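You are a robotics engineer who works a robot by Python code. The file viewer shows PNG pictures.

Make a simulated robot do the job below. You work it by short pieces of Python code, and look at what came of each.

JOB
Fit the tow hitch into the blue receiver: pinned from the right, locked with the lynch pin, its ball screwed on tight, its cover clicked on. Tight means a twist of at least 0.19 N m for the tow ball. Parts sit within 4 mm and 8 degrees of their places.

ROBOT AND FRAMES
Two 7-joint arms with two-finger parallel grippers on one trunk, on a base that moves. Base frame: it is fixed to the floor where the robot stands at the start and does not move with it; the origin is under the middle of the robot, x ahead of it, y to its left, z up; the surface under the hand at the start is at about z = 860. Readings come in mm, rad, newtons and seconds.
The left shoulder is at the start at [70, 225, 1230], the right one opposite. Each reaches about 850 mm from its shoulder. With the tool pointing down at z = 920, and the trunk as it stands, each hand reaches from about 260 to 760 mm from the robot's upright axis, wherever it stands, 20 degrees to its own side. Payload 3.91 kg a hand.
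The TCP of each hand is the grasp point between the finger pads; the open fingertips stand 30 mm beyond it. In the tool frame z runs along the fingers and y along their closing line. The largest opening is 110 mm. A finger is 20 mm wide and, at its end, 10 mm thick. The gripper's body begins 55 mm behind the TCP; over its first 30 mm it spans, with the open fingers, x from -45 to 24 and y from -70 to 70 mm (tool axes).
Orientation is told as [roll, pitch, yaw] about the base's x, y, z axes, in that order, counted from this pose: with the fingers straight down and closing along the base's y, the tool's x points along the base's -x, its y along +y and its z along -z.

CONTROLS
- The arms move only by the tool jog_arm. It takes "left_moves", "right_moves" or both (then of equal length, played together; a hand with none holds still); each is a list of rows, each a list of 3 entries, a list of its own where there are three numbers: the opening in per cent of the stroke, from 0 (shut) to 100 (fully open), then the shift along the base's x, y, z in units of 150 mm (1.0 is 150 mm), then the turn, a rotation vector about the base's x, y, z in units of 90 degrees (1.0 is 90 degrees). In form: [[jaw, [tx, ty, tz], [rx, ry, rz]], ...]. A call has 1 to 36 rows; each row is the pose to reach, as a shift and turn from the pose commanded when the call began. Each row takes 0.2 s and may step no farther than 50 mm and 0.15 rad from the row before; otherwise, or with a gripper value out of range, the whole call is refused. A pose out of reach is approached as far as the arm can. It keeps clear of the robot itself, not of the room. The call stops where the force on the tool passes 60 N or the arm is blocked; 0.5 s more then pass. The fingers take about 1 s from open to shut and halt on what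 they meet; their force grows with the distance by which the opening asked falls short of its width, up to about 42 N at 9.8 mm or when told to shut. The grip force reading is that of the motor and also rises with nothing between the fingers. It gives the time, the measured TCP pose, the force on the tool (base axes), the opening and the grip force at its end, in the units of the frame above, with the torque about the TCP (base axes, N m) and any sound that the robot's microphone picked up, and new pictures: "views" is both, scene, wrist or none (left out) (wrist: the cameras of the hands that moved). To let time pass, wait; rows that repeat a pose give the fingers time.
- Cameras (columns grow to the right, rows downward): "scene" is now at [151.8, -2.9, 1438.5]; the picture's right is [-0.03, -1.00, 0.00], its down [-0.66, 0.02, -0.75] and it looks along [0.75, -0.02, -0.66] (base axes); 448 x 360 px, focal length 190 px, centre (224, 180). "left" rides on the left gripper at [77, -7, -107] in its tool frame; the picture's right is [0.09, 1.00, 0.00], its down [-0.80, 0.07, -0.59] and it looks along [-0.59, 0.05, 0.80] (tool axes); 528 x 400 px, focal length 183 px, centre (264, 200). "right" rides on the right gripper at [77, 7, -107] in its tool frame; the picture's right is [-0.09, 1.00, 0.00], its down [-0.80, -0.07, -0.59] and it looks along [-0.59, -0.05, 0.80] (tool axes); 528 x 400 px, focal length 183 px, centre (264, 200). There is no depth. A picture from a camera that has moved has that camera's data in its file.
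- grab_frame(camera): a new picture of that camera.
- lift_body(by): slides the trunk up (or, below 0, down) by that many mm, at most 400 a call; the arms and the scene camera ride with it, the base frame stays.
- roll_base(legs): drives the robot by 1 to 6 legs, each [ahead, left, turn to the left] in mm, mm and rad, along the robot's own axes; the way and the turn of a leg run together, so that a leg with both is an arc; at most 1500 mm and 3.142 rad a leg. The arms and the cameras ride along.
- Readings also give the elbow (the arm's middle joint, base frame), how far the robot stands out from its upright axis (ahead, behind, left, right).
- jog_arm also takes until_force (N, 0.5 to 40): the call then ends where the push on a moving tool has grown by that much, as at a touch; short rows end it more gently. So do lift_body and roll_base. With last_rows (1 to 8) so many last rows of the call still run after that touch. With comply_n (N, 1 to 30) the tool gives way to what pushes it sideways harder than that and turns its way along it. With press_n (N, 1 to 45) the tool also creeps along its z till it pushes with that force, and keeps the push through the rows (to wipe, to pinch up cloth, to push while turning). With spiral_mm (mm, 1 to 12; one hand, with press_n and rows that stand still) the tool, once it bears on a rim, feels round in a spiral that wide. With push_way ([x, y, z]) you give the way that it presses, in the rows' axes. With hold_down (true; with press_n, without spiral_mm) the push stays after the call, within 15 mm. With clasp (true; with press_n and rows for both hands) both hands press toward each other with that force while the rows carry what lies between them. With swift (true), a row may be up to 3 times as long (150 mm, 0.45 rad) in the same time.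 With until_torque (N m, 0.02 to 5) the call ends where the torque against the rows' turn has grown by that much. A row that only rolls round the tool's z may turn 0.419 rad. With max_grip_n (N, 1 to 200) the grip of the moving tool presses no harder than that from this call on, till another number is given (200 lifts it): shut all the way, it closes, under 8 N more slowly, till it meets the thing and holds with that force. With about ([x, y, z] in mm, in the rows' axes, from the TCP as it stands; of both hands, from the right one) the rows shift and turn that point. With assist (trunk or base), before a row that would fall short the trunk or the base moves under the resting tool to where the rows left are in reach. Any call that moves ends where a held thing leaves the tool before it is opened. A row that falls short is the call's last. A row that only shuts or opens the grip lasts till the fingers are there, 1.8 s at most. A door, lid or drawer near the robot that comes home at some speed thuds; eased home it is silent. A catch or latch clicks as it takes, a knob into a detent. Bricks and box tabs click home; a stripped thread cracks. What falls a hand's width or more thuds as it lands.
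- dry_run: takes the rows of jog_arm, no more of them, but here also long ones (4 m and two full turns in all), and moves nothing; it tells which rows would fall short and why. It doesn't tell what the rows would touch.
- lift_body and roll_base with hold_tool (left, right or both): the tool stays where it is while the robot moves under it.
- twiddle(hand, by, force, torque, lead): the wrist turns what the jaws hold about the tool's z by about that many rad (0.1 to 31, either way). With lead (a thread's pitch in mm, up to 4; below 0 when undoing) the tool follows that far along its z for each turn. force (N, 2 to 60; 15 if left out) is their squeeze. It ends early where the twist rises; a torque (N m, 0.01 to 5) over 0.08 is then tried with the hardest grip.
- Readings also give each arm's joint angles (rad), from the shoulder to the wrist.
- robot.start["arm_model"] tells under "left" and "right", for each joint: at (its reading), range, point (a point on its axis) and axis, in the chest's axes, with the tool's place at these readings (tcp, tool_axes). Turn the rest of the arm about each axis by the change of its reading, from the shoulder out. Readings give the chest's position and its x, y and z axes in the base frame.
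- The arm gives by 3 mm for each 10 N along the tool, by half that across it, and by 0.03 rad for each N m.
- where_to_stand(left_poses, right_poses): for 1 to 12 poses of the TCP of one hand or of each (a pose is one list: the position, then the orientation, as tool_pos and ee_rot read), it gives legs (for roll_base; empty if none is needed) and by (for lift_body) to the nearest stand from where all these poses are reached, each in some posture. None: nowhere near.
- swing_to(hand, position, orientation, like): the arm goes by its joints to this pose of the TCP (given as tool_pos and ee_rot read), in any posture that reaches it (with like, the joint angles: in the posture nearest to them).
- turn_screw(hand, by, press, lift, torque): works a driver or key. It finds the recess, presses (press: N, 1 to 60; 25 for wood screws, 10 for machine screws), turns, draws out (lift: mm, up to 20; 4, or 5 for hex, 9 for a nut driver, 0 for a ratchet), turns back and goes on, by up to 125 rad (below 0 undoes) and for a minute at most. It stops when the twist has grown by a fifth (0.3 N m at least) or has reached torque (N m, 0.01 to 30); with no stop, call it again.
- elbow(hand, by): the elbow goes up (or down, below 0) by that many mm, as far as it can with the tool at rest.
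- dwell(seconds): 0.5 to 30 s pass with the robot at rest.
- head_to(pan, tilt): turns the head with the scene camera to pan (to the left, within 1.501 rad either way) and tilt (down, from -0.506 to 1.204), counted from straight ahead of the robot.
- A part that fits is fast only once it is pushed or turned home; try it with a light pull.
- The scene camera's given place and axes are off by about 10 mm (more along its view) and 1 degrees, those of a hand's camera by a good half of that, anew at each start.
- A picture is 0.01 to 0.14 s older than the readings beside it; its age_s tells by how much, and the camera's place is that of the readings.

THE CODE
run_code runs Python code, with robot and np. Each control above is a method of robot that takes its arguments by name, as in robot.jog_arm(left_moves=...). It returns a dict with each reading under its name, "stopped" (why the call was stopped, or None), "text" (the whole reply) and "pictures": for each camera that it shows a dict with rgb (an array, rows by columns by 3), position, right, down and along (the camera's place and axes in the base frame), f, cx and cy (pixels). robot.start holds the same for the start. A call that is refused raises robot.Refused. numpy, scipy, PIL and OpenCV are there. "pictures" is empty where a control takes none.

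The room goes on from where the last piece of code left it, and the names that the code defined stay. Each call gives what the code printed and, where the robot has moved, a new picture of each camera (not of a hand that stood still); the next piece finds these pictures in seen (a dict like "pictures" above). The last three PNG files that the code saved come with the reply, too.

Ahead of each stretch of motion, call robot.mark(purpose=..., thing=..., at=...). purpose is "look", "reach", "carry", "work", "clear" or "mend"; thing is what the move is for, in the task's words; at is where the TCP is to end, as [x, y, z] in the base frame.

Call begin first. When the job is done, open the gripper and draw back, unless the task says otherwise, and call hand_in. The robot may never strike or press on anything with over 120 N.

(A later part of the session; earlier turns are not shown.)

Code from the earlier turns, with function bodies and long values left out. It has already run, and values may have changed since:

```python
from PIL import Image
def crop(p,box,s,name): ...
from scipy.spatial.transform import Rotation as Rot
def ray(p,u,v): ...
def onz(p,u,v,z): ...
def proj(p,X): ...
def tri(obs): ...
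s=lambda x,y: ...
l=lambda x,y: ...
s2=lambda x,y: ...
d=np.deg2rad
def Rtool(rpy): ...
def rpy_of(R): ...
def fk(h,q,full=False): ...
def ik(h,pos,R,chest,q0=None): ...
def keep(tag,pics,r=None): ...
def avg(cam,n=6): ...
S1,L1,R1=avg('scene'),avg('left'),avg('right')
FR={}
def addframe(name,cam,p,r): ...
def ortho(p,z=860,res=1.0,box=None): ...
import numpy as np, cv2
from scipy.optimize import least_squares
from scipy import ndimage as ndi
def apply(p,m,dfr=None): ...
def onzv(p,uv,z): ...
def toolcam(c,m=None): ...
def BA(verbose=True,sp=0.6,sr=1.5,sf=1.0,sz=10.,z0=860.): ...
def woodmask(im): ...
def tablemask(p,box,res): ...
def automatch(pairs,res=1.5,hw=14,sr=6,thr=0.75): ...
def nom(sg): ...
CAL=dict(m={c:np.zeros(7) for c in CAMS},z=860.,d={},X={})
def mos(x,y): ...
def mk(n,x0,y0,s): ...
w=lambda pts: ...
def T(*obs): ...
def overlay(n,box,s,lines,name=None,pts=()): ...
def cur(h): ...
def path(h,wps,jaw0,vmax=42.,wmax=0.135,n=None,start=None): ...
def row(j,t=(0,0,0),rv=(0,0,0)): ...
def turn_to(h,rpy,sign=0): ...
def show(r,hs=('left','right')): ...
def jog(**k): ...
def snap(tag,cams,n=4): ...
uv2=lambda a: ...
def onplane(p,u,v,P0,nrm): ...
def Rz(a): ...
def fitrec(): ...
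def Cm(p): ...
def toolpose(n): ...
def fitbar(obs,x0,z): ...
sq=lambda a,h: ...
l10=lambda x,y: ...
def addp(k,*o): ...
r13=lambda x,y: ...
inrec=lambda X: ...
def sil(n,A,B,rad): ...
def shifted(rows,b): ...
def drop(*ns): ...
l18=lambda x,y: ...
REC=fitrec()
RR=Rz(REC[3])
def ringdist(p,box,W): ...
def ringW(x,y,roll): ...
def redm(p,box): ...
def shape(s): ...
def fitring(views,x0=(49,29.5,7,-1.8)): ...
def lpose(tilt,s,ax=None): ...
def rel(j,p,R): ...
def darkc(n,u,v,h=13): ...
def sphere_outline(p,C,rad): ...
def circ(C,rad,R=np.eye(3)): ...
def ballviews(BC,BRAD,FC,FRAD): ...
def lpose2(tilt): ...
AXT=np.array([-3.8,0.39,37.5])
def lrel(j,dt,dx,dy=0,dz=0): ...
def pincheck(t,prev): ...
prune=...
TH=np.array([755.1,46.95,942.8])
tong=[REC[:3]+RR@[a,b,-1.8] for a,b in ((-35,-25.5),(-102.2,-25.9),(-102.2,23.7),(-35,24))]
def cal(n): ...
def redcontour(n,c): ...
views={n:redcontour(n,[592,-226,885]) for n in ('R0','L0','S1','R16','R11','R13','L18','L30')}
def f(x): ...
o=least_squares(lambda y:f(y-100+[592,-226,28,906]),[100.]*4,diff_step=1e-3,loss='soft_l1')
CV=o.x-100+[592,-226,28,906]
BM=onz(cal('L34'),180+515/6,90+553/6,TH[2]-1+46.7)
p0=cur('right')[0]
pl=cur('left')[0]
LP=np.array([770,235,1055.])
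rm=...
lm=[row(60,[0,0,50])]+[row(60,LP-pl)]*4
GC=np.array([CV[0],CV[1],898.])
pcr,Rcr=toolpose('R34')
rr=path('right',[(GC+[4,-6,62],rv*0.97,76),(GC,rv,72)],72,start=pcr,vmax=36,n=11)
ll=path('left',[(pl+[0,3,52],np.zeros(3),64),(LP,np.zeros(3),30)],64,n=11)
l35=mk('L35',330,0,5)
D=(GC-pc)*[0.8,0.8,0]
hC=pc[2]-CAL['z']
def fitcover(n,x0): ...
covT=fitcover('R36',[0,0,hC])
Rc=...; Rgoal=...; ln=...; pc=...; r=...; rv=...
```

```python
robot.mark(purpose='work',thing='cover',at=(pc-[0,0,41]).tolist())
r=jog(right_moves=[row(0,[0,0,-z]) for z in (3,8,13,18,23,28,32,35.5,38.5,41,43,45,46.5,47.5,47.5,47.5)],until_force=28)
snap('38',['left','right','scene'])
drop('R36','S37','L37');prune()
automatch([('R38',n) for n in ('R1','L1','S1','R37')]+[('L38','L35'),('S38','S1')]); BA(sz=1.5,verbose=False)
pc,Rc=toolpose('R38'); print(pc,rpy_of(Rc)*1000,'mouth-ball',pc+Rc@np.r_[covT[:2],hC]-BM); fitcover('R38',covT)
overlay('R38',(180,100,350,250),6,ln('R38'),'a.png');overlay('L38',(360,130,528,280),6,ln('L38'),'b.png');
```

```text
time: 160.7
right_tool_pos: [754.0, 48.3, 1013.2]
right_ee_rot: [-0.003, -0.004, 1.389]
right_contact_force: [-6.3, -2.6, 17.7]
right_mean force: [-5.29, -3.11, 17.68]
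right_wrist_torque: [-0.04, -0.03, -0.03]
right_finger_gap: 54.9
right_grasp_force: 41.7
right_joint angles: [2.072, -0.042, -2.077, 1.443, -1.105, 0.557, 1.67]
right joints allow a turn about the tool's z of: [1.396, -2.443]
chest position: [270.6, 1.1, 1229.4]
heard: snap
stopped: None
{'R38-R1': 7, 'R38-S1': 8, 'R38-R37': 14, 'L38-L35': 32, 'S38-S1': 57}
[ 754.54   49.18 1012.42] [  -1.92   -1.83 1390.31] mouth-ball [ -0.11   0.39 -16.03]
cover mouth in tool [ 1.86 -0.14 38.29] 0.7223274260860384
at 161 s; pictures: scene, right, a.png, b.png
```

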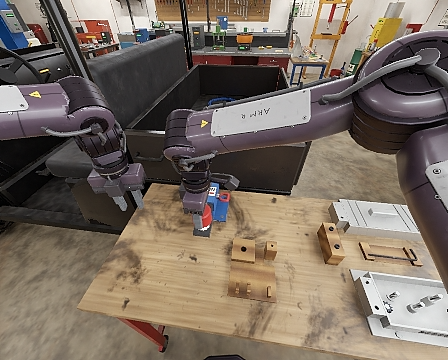

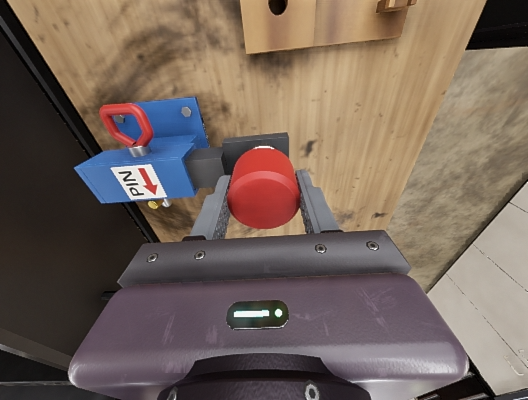

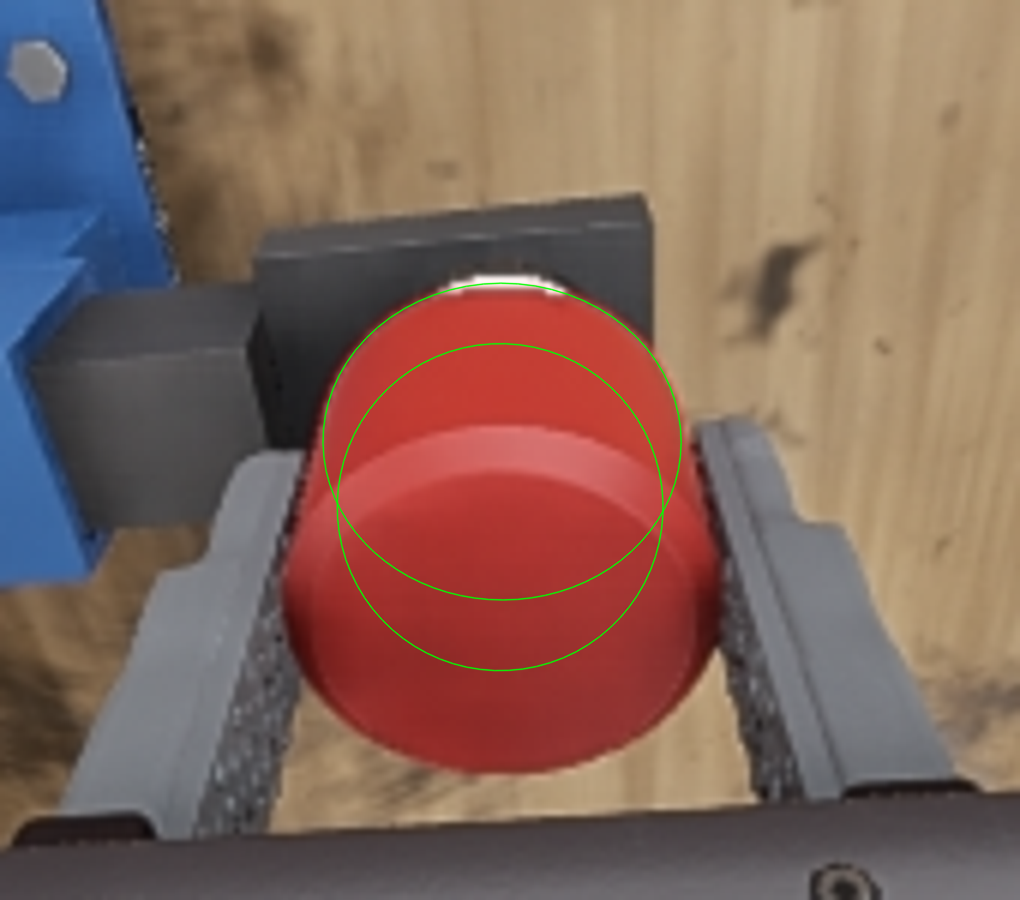

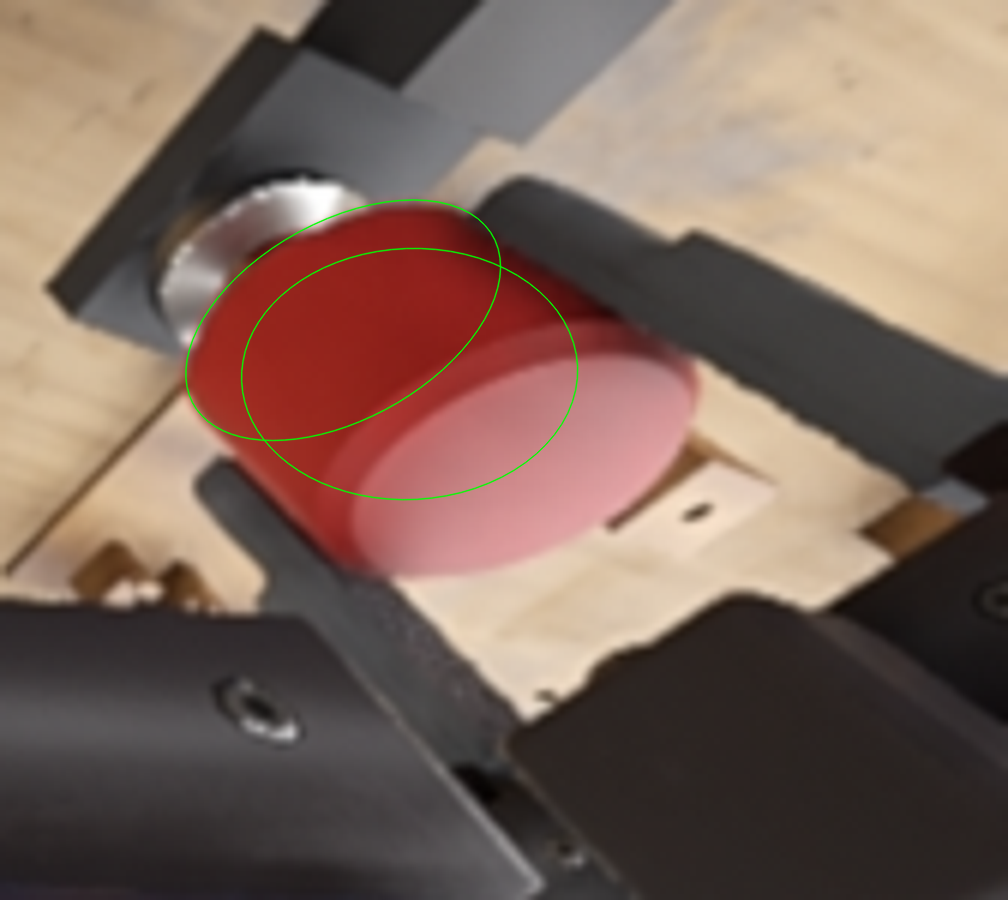

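```python
r=jog(right_moves=[row(0,[0,0,z]) for z in (3,6,8.3,9.5,9.5,9.5,9.5)])
snap('39',['left','right','scene'])
drop('S38','L38');prune()
automatch([('R39',n) for n in ('R1','S1','R37','R38')]+[('L39','L35'),('S39','S1')]); BA(sz=1.5,verbose=False)
pc,Rc=toolpose('R39'); print(pc,'mouth-ball',pc+Rc@np.r_[covT[:2],hC]-BM)
fitring([('R39',(92,96,162,152),1.5),('S39',(216,188,233,206),4)][:1],(49,30,-8,-2))
crop(FR['L39']['p'],(330,0,528,240),5,'b.png');crop(FR['R39']['p'],(70,85,230,220),7,'a.png')
```

```text
time: 162.2
right_tool_pos: [753.8, 49.6, 1013.6]
right_ee_rot: [0.006, -0.001, 1.389]
right_contact_force: [-2.6, -1.0, -2.3]
right_mean force: [-3.31, -0.89, -2.09]
right_wrist_torque: [0.07, 0.01, -0.06]
right_finger_gap: 54.9
right_grasp_force: 42.3
right_joint angles: [2.075, -0.037, -2.072, 1.45, -1.108, 0.559, 1.672]
right joints allow a turn about the tool's z of: [1.396, -2.443]
chest position: [274.5, 1.5, 1228.3]
stopped: None
{'R39-R1': 7, 'R39-S1': 9, 'R39-R37': 11, 'R39-R38': 11, 'L39-L35': 29, 'S39-S1': 58}
[ 754.67   48.97 1013.24] mouth-ball [ -0.18   0.2  -15.21]
x,y,roll,z [50.73 30.98 -9.07 -3.02] 0.12174411278042598
at 162 s; pictures: scene, b.png, a.png
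```

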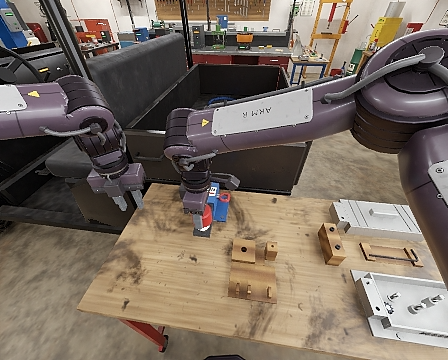

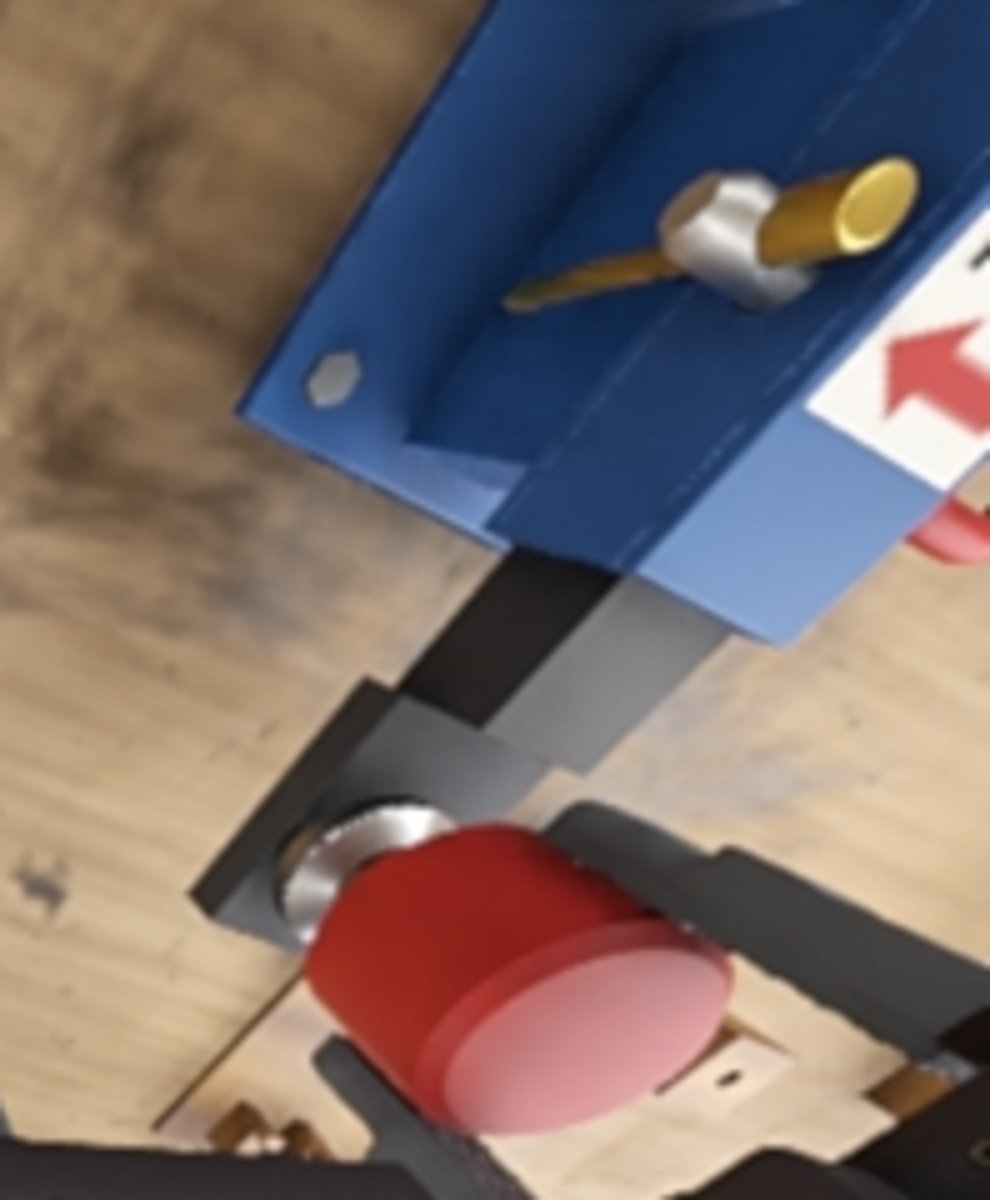

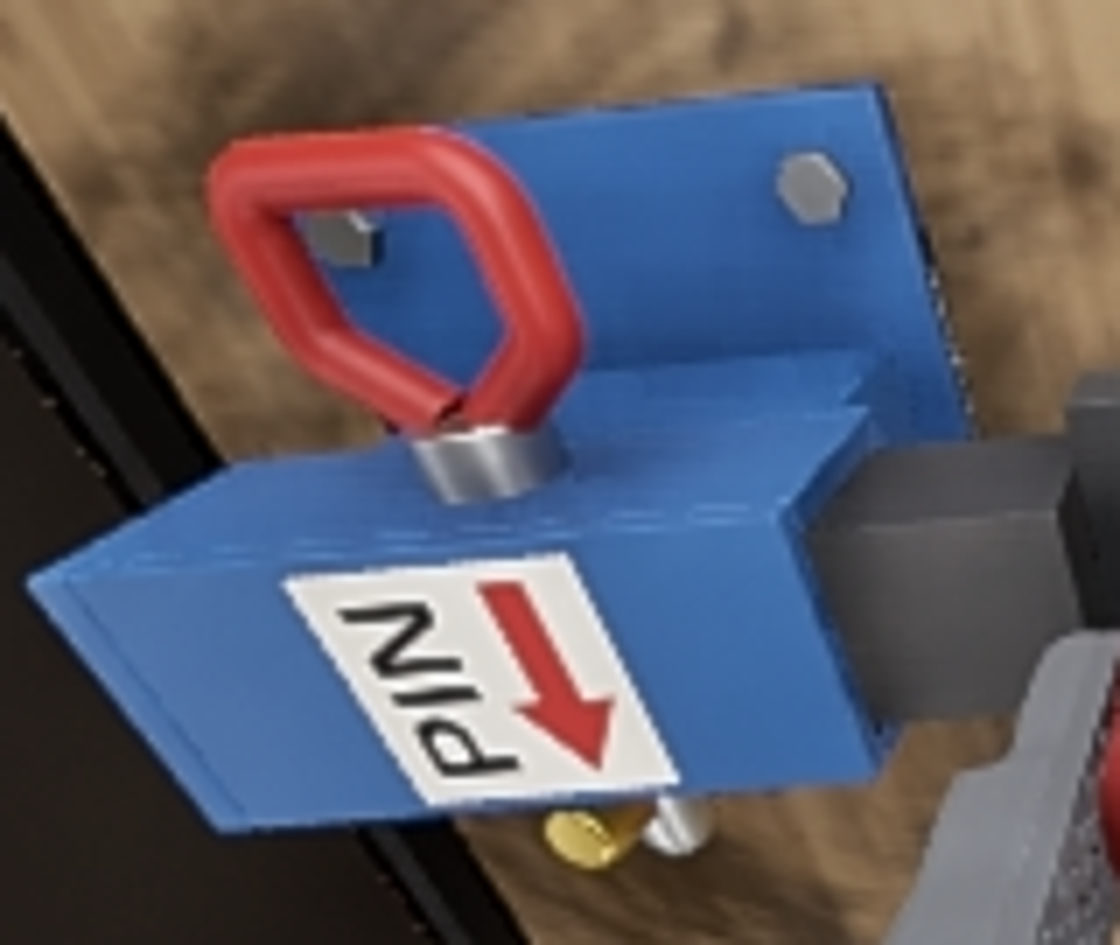

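```python
r39=mk('R39',70,85,7);l39=mk('L39',330,0,5)
addp('lab_nr',r39(568,553));addp('lab_fr',r39(281,580));addp('lab_nl',r39(680,781),l39(805,404));addp('lab_fl',r39(428,804));addp('top_fr',r39(24,582));addp('top_fl',r39(216,832));addp('top_nl',r39(875,776),l39(636,573));addp('top_nr',r39(777,524),l39(783,648));addp('boltNL',l39(333,379))
BA(sz=1.5,verbose=False)
Hd,e=T(r39(578,838),l39(877,205)); print('head',inrec(Hd),e)
tp=onplane(cal('L39'),*l39(512,302)[1],Hd,RR[:,1]); v=inrec(Hd)-inrec(tp); print('tip',inrec(tp),'len',np.linalg.norm(v),'tilt',-np.rad2deg(np.arctan2(v[0],v[2])))
o_,dr=ray(cal('L39'),*l39(512,302)[1]); ts=np.linspace(150,400,2501); Ls=np.linalg.norm(o_+np.outer(ts,dr)-Hd,axis=1); i=np.where(np.diff(np.sign(Ls-67)))[0][-1]; v=inrec(Hd)-inrec(o_+ts[i]*dr); print('by length',v,-np.rad2deg(np.arctan2(v[0],v[2])))
fitring([('R39',(92,96,162,152),1.5),('S39',(218,190,233,206),4)],(49,30,-8,-2))
fitring([('R37',(118,90,178,142),1.5)],(49,30,-8,-2))
```

```text
head [54.05 31.55 17.07] [[0.1, -0.0], [0.2, -0.1]]
tip [ 41.24  31.55 -49.12] len 67.41423292136945 tilt -10.948252796904923
by length [12.93 -0.32 65.72] -11.12662582074175
x,y,roll,z [51.09 30.95 -8.91 -3.13] 0.12617913362466537
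x,y,roll,z [50.62 31.06 -8.88 -3.23] 0.12510763412326326
at 162 s; pictures: none, as the robot has not moved
```

```python
p0=cur('right')[0]; pcl,Rcl=toolpose('L39')
Rgoal=Rtool([0,0,d(REC[3]-90)]); rvl=Rot.from_matrix(Rgoal@Rcl.T).as_rotvec()
GL2=REC[:3]+RR@[51.5,35.6,35.8]
b=np.array([0,0,-1.])
RP=np.array([690,-170,1120.])
rr=[row(70,b),row(70,b)]+shifted(path('right',[(p0+[0,-2,48],np.zeros(3),72),(RP,np.zeros(3),100)],70),b)
robot.mark(purpose='clear',thing='cover',at=RP.tolist())
r=jog(right_moves=rr)
ll=path('left',[(GL2+[-15,55,58],rvl*0.8,30),(GL2+[0,1,23],rvl,28)],30,start=pcl)
robot.mark(purpose='mend',thing='lynch pin',at=GL2.tolist())
r=jog(left_moves=ll); snap('40',['left','right','scene'],6)
drop('S39','R38');prune()
automatch([('L40',n) for n in ('L19','L22','L1','S1')]+[('S40','S1')]+[('R40',n) for n in ('R1','S1','R14')]); BA(sz=1.5,verbose=False)
pc,Rc=toolpose('L40'); print(inrec(pc),rpy_of(Rc))
fitring([('S40',(218,188,233,206),4)],(49,30,-8,-2))
overlay('L40',(60,100,340,240),5,[[Hd,tp]],'a.png');crop(FR['R40']['p'],(110,150,310,250),7,'b.png')
```

```text
time: 166.2
right_tool_pos: [689.1, -170.2, 1118.4]
right_ee_rot: [0.004, 0.001, 1.389]
right_contact_force: [0.0, 0.5, -0.3]
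right_wrist_torque: [0.0, 0.0, 0.01]
right_finger_gap: 108.2
right_grasp_force: 0.0
right_joint angles: [2.498, 0.66, -2.161, 2.032, -1.297, 0.639, 1.424]
right joints allow a turn about the tool's z of: [1.571, -4.538]
chest position: [274.2, -0.3, 1230.4]
stopped: None
time: 169.8
left_tool_pos: [885.6, 62.5, 1003.1]
left_ee_rot: [-0.002, 0.007, -1.749]
left_contact_force: [0.0, 0.4, 1.2]
left_wrist_torque: [-0.01, -0.06, 0.01]
left_finger_gap: 31.5
left_grasp_force: 0.1
left_joint angles: [1.873, 0.016, -2.135, 0.904, -1.314, 0.571, 0.7]
left joints allow a turn about the tool's z of: [4.014, -2.443]
chest position: [274.6, -0.9, 1230.1]
stopped: None
{'L40-L19': 13, 'L40-L22': 14, 'L40-L1': 10, 'L40-S1': 10, 'S40-S1': 58, 'R40-R1': 38, 'R40-S1': 29, 'R40-R14': 11}
[51.58 36.52 59.3 ] [-0.    0.01 -1.75]
x,y,roll,z [51.65 30.66 -9.68 -2.05] 0.1486462796585202
at 170 s; pictures: scene, right, left, a.png, b.png
```

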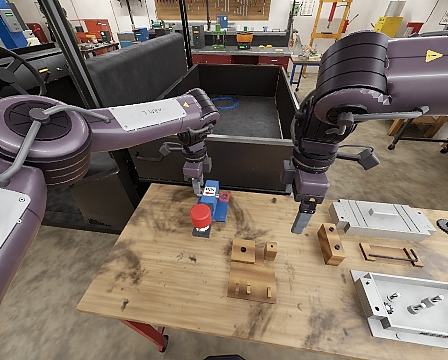

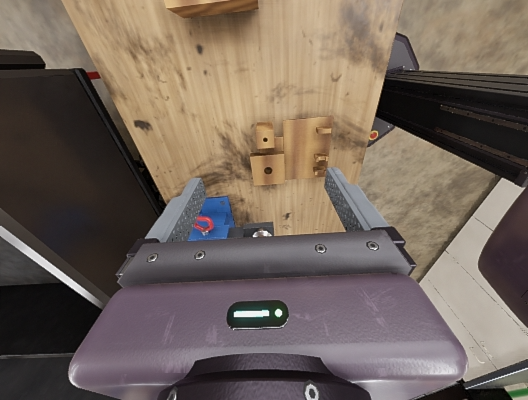

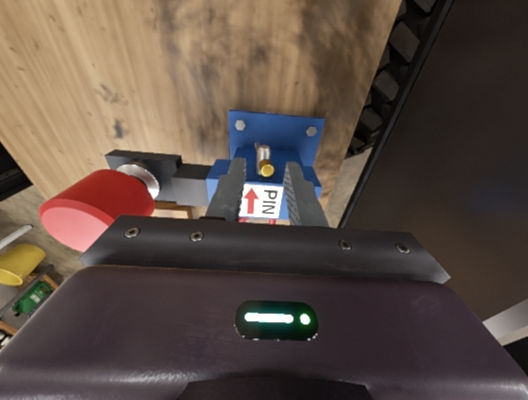

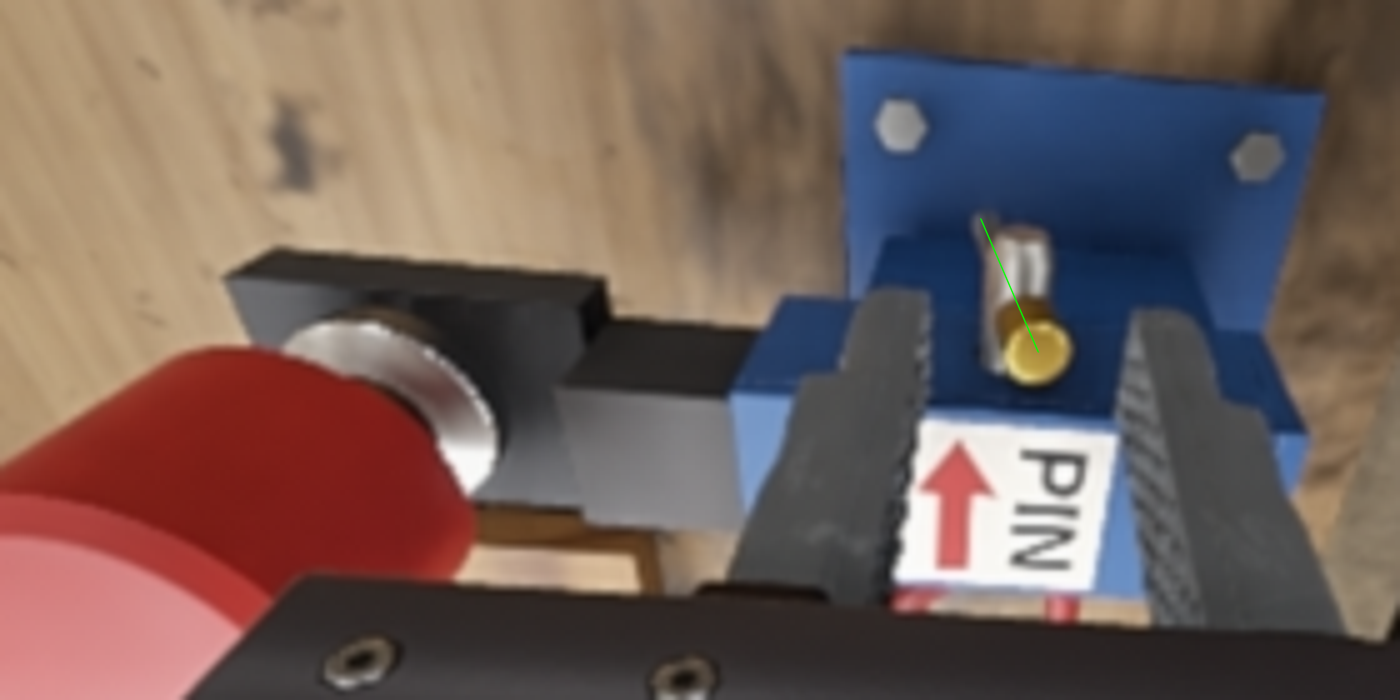

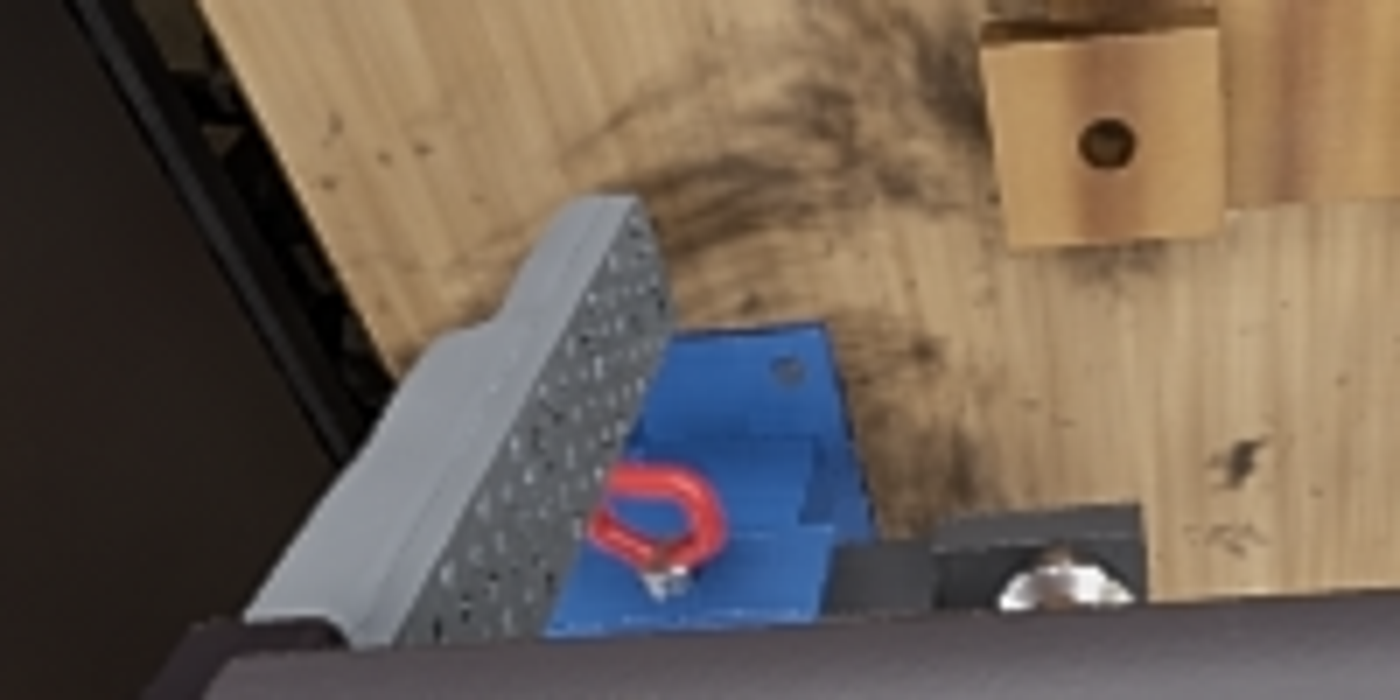

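```python
def lp3(j,tilt,x,y=31.7,z=-0.6):
    R=Rot.from_rotvec(-d(tilt)*RR[:,1]).as_matrix()@Rgoal; return rel(j,REC[:3]+RR@[x,y,z]-R@AXT,R)
print(inrec(pc+Rc@AXT))
rows=[lp3(28,-0.5,51.6,32,15),lp3(27,-0.5,51.5,31.7,6),lp3(25,-0.5,51.5,31.7,1),lp3(24,-0.5,51.5)]+[lp3(0,-0.5,x) for x in (51.5,51.5,52.3,53.2,54,54.6,54.6,54.6)]
r=jog(left_moves=rows); print(RR.T@r['left_mean force'])
def pincheck2(t,prev):
    snap(t,['left','scene','right'],6); drop('S'+prev); prune()
    automatch([('S'+t,'S1'),('R'+t,'R40'),('R'+t,'R1'),('L'+t,'L22'),('L'+t,'L19')]); BA(sz=1.5,verbose=False)
    fitring([('S'+t,(218,188,233,206),4)],(49,30,-3,-2))
    x=fitring([('R'+t,(199,213,217,234),2.5),('S'+t,(218,188,233,206),4)],(49,30,-3,-2))
    crop(FR['L'+t]['p'],(205,115,325,230),9,'b.png'); return x
pincheck2('41','40')
pc,Rc=toolpose('L41'); print(inrec(pc+Rc@AXT),np.rad2deg(rpy_of(Rc)))
```

```text
[51.86 32.99 21.77]
time: 172.8
left_tool_pos: [885.3, 61.7, 981.4]
left_ee_rot: [-0.025, 0.002, -1.731]
left_contact_force: [-4.8, 1.4, 3.9]
left_mean force: [-5.08, 1.39, 2.25]
left_wrist_torque: [0.06, 0.23, -0.03]
left_finger_gap: 10.4
left_grasp_force: 41.9
left_joint angles: [1.817, -0.021, -2.159, 0.829, -1.306, 0.59, 0.689]
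left joints allow a turn about the tool's z of: [4.014, -2.443]
chest position: [273.3, -0.6, 1228.9]
stopped: None
[-5.24  0.49  2.25]
{'S41-S1': 58, 'R41-R40': 41, 'R41-R1': 34, 'L41-L22': 14, 'L41-L19': 13}
x,y,roll,z [50.08 30.63 -8.33 -2.  ] 0.1637108480968298
x,y,roll,z [47.72 30.9  -8.61 -0.55] 0.1506328772871957
[51.7  31.64 -0.11] [ -1.36   0.06 -99.32]
at 173 s; pictures: scene, left, b.png
```

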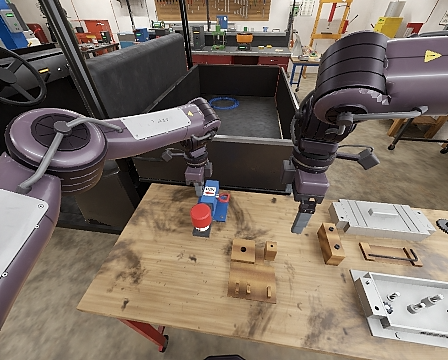

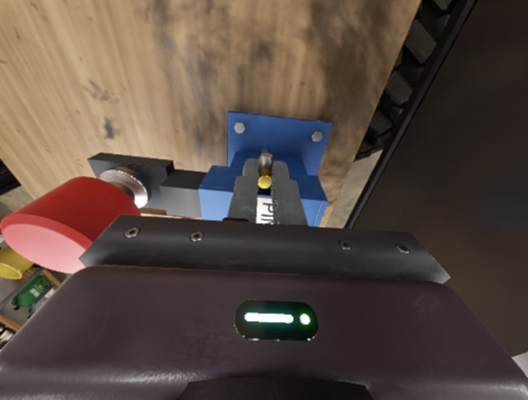

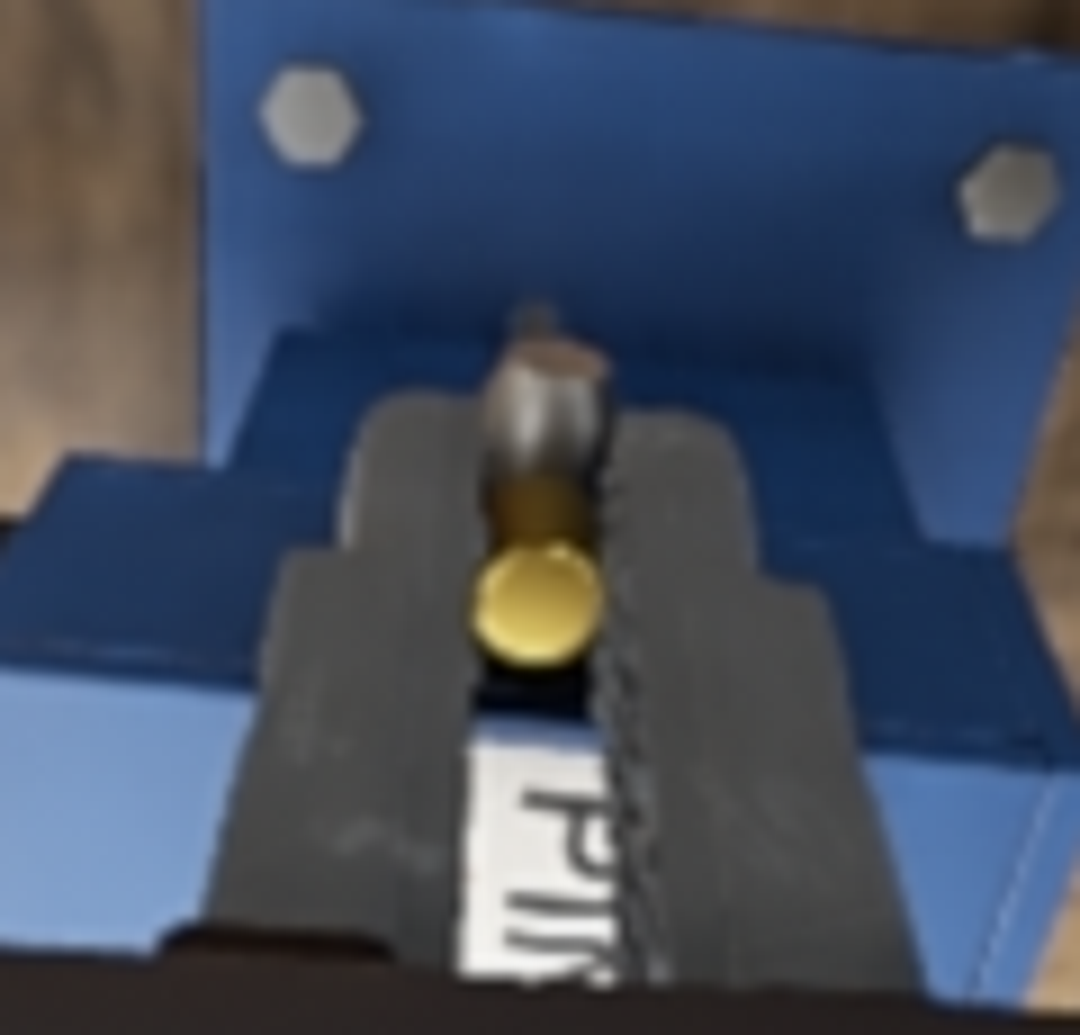

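```python
ax_now=pc+Rc@AXT
r=jog(left_moves=[lrel(0,*a) for a in ((1.5,0),(4,0),(6.5,0),(8.3,0),(9,0),(9,0),(7.5,0),(5,0),(2.5,0),(1,0),(1,0),(1,0))]); print(RR.T@r['left_mean force'])
pincheck2('42','41')
pc,Rc=toolpose('L42'); print(inrec(pc+Rc@AXT),np.rad2deg(rpy_of(Rc)))
```

```text
time: 175.3
left_tool_pos: [884.8, 61.9, 981.4]
left_ee_rot: [-0.002, -0.003, -1.739]
left_contact_force: [-4.1, 1.0, 3.1]
left_mean force: [-4.78, 1.53, 3.17]
left_wrist_torque: [0.04, 0.21, -0.01]
left_finger_gap: 10.4
left_grasp_force: 42.2
left_joint angles: [1.819, 0.016, -2.119, 0.881, -1.295, 0.536, 0.705]
left joints allow a turn about the tool's z of: [4.014, -2.443]
chest position: [273.5, -0.5, 1228.9]
stopped: None
[-4.97  0.68  3.17]
{'S42-S1': 58, 'R42-R40': 42, 'R42-R1': 35, 'L42-L22': 13, 'L42-L19': 9}
x,y,roll,z [50.04 30.74 -3.24 -1.98] 0.15541714704112794
x,y,roll,z [47.34 30.89 -3.23  0.22] 0.1468536316787918
[51.7  31.36 -0.01] [ -0.01  -0.2  -99.64]
at 175 s; pictures: scene, b.png
```

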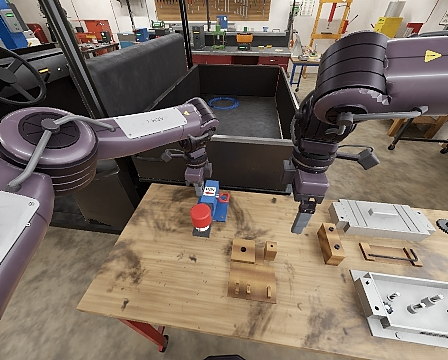

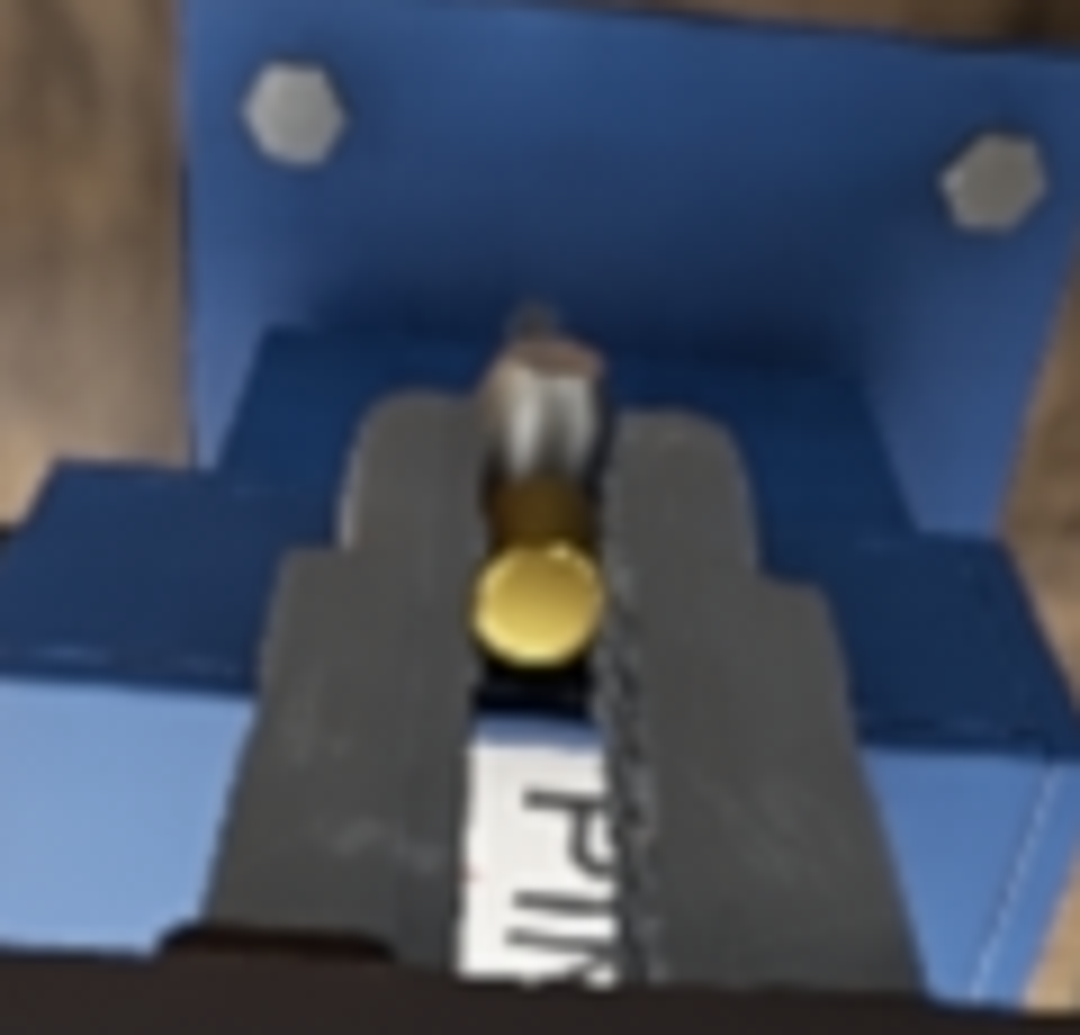

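```python
ax_now=pc+Rc@AXT
robot.mark(purpose='clear',thing='lynch pin',at=[830,150,1130])
r=jog(left_moves=[lrel(0,*a) for a in ((0,-1,0,0.3),(0,-2,0,0.6),(0,-2.8,0,0.7))]+[lrel(29,0,-2.8,0,0.7)]*2)
pincheck2('43','42')
pc,Rc=toolpose('L43'); print(inrec(pc+Rc@AXT),np.rad2deg(rpy_of(Rc)))
```

```text
time: 177.0
left_tool_pos: [883.2, 61.6, 982.7]
left_ee_rot: [0.01, -0.001, -1.737]
left_contact_force: [0.3, -0.1, 0.6]
left_mean force: [-0.22, 0.06, 0.13]
left_wrist_torque: [0.0, -0.02, 0.0]
left_finger_gap: 32.3
left_grasp_force: 0.0
left_joint angles: [1.827, 0.04, -2.101, 0.923, -1.288, 0.508, 0.726]
left joints allow a turn about the tool's z of: [4.014, -2.443]
chest position: [275.7, -1.0, 1229.5]
stopped: None
{'S43-S1': 58, 'R43-R40': 43, 'R43-R1': 36, 'L43-L22': 13, 'L43-L19': 13}
x,y,roll,z [49.97 30.36 -3.48 -2.2 ] 0.15404238365334577
x,y,roll,z [47.91 30.52 -3.38 -0.54] 0.14362531017700841
[52.02 31.24  1.09] [  0.54  -0.04 -99.75]
at 177 s; pictures: scene, left, b.png
```

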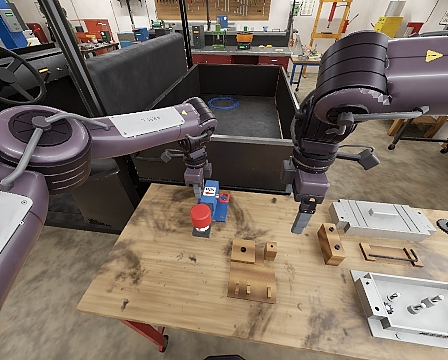

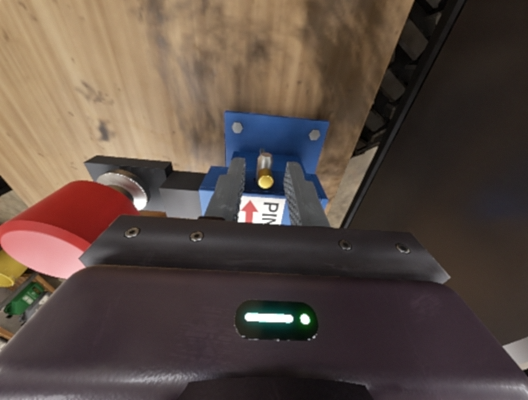

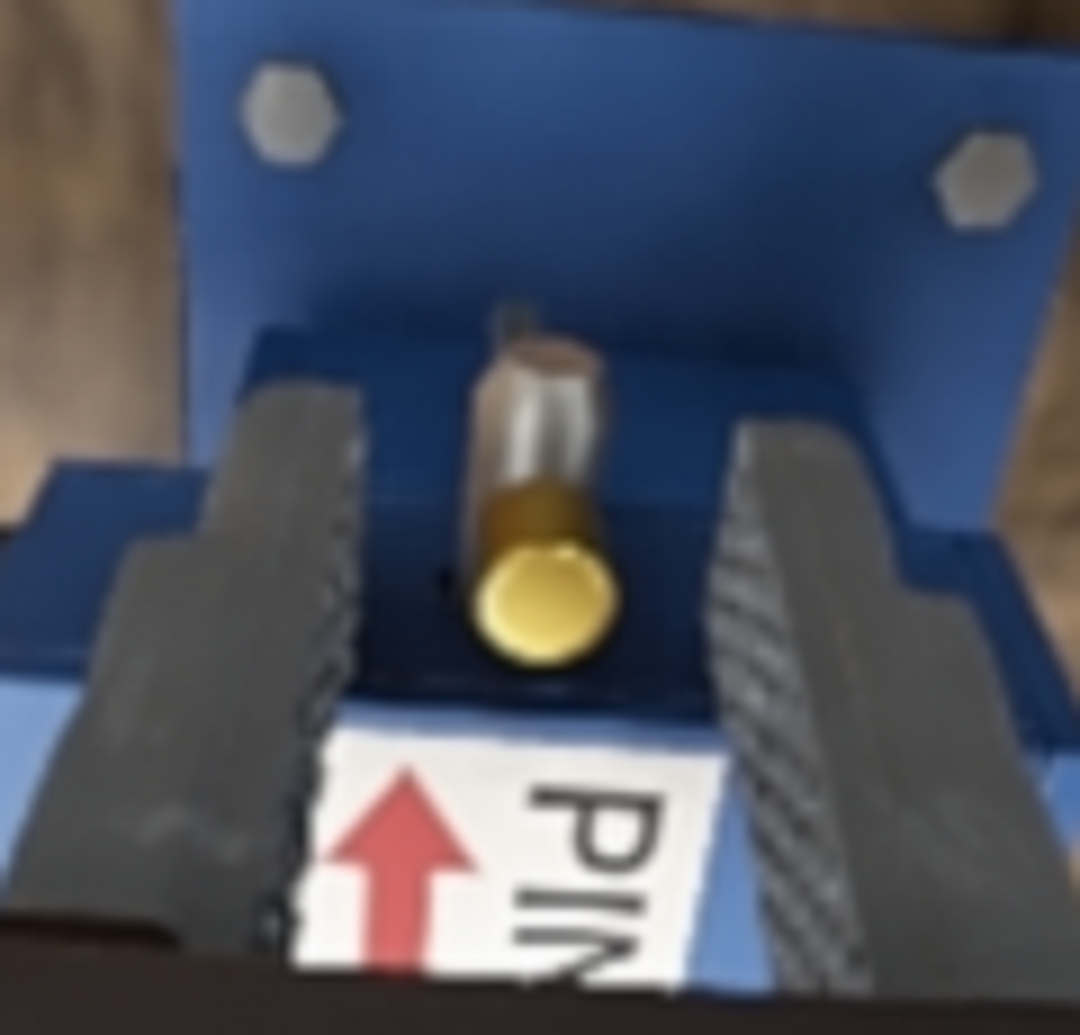

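```python
ll=path('left',[(pc+[0,6,35],np.zeros(3),36),([820,170,1130],np.zeros(3),100)],29,start=pc,vmax=36)
r=jog(left_moves=ll); snap('44',['left','scene','right'],6)
drop('S43','R41','R42','L41','L42');prune()
automatch([('S44','S1'),('R44','R40'),('R44','R1')]+[('L44',n) for n in ('L1','S1','L11','L19')]); BA(sz=1.5,verbose=False)
fitring([('R44',(199,213,217,234),2.5),('S44',(218,188,233,206),4)],(49,30,-3,-2))
l43=mk('L43',205,115,9)
h_=inrec(onz(cal('L43'),*l43(546,602)[1],REC[2]+17.2));t_=inrec(onz(cal('L43'),*l43(517,305)[1],REC[2]-49.8)); print('lynch',h_,t_,np.rad2deg(np.arctan2((h_-t_)[:2],67)))
C=redcontour('S44',BM+[0,0,10])
def f(y):
    x=y-100+np.r_[BM[:2],BM[2]-16]; Hh=cv2.convexHull(proj(cal('S44'),np.r_[circ(x,28.1),circ(x+[0,0,40.5],28.1),circ(x+[0,0,44],24.3)]).astype(np.float32))
    return [cv2.pointPolygonTest(Hh,(float(a),float(b)),True) for a,b in C]
print('cover outline vs seated model, px rms',np.sqrt(np.mean(np.square(f(np.ones(3)*100)))))
overlay('L44',(170,130,360,240),7,[tong[:4],circ(BM-[0,0,15.3],28)],'a.png')
Image.fromarray(np.vstack([S1['rgb'][170:350,100:448],FR['S44']['p']['rgb'][170:350,100:448]])).resize((1218,1260),Image.BICUBIC).save('b.png')
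crop(FR['S44']['p'],(175,172,250,245),13,'c.png')
```

```text
time: 179.6
left_tool_pos: [817.7, 171.3, 1128.6]
left_ee_rot: [0.011, -0.002, -1.741]
left_contact_force: [0.2, 0.0, 0.0]
left_wrist_torque: [-0.01, -0.04, 0.01]
left_finger_gap: 109.8
left_grasp_force: 0.0
left_joint angles: [2.334, 0.386, -2.262, 1.452, -1.307, 0.719, 0.75]
left joints allow a turn about the tool's z of: [3.84, -2.269]
chest position: [275.2, -0.5, 1229.4]
stopped: None
{'S44-S1': 58, 'R44-R40': 38, 'R44-R1': 32, 'L44-L1': 41, 'L44-S1': 42, 'L44-L11': 31, 'L44-L19': 16}
x,y,roll,z [49.43 30.83 -9.02 -0.83] 0.1493294976986007
lynch [52.32 30.34 17.2 ] [ 49.74  31.29 -49.8 ] [ 2.21 -0.81]
cover outline vs seated model, px rms 0.6046225587658105
at 180 s; pictures: scene, left, a.png, b.png, c.png
```

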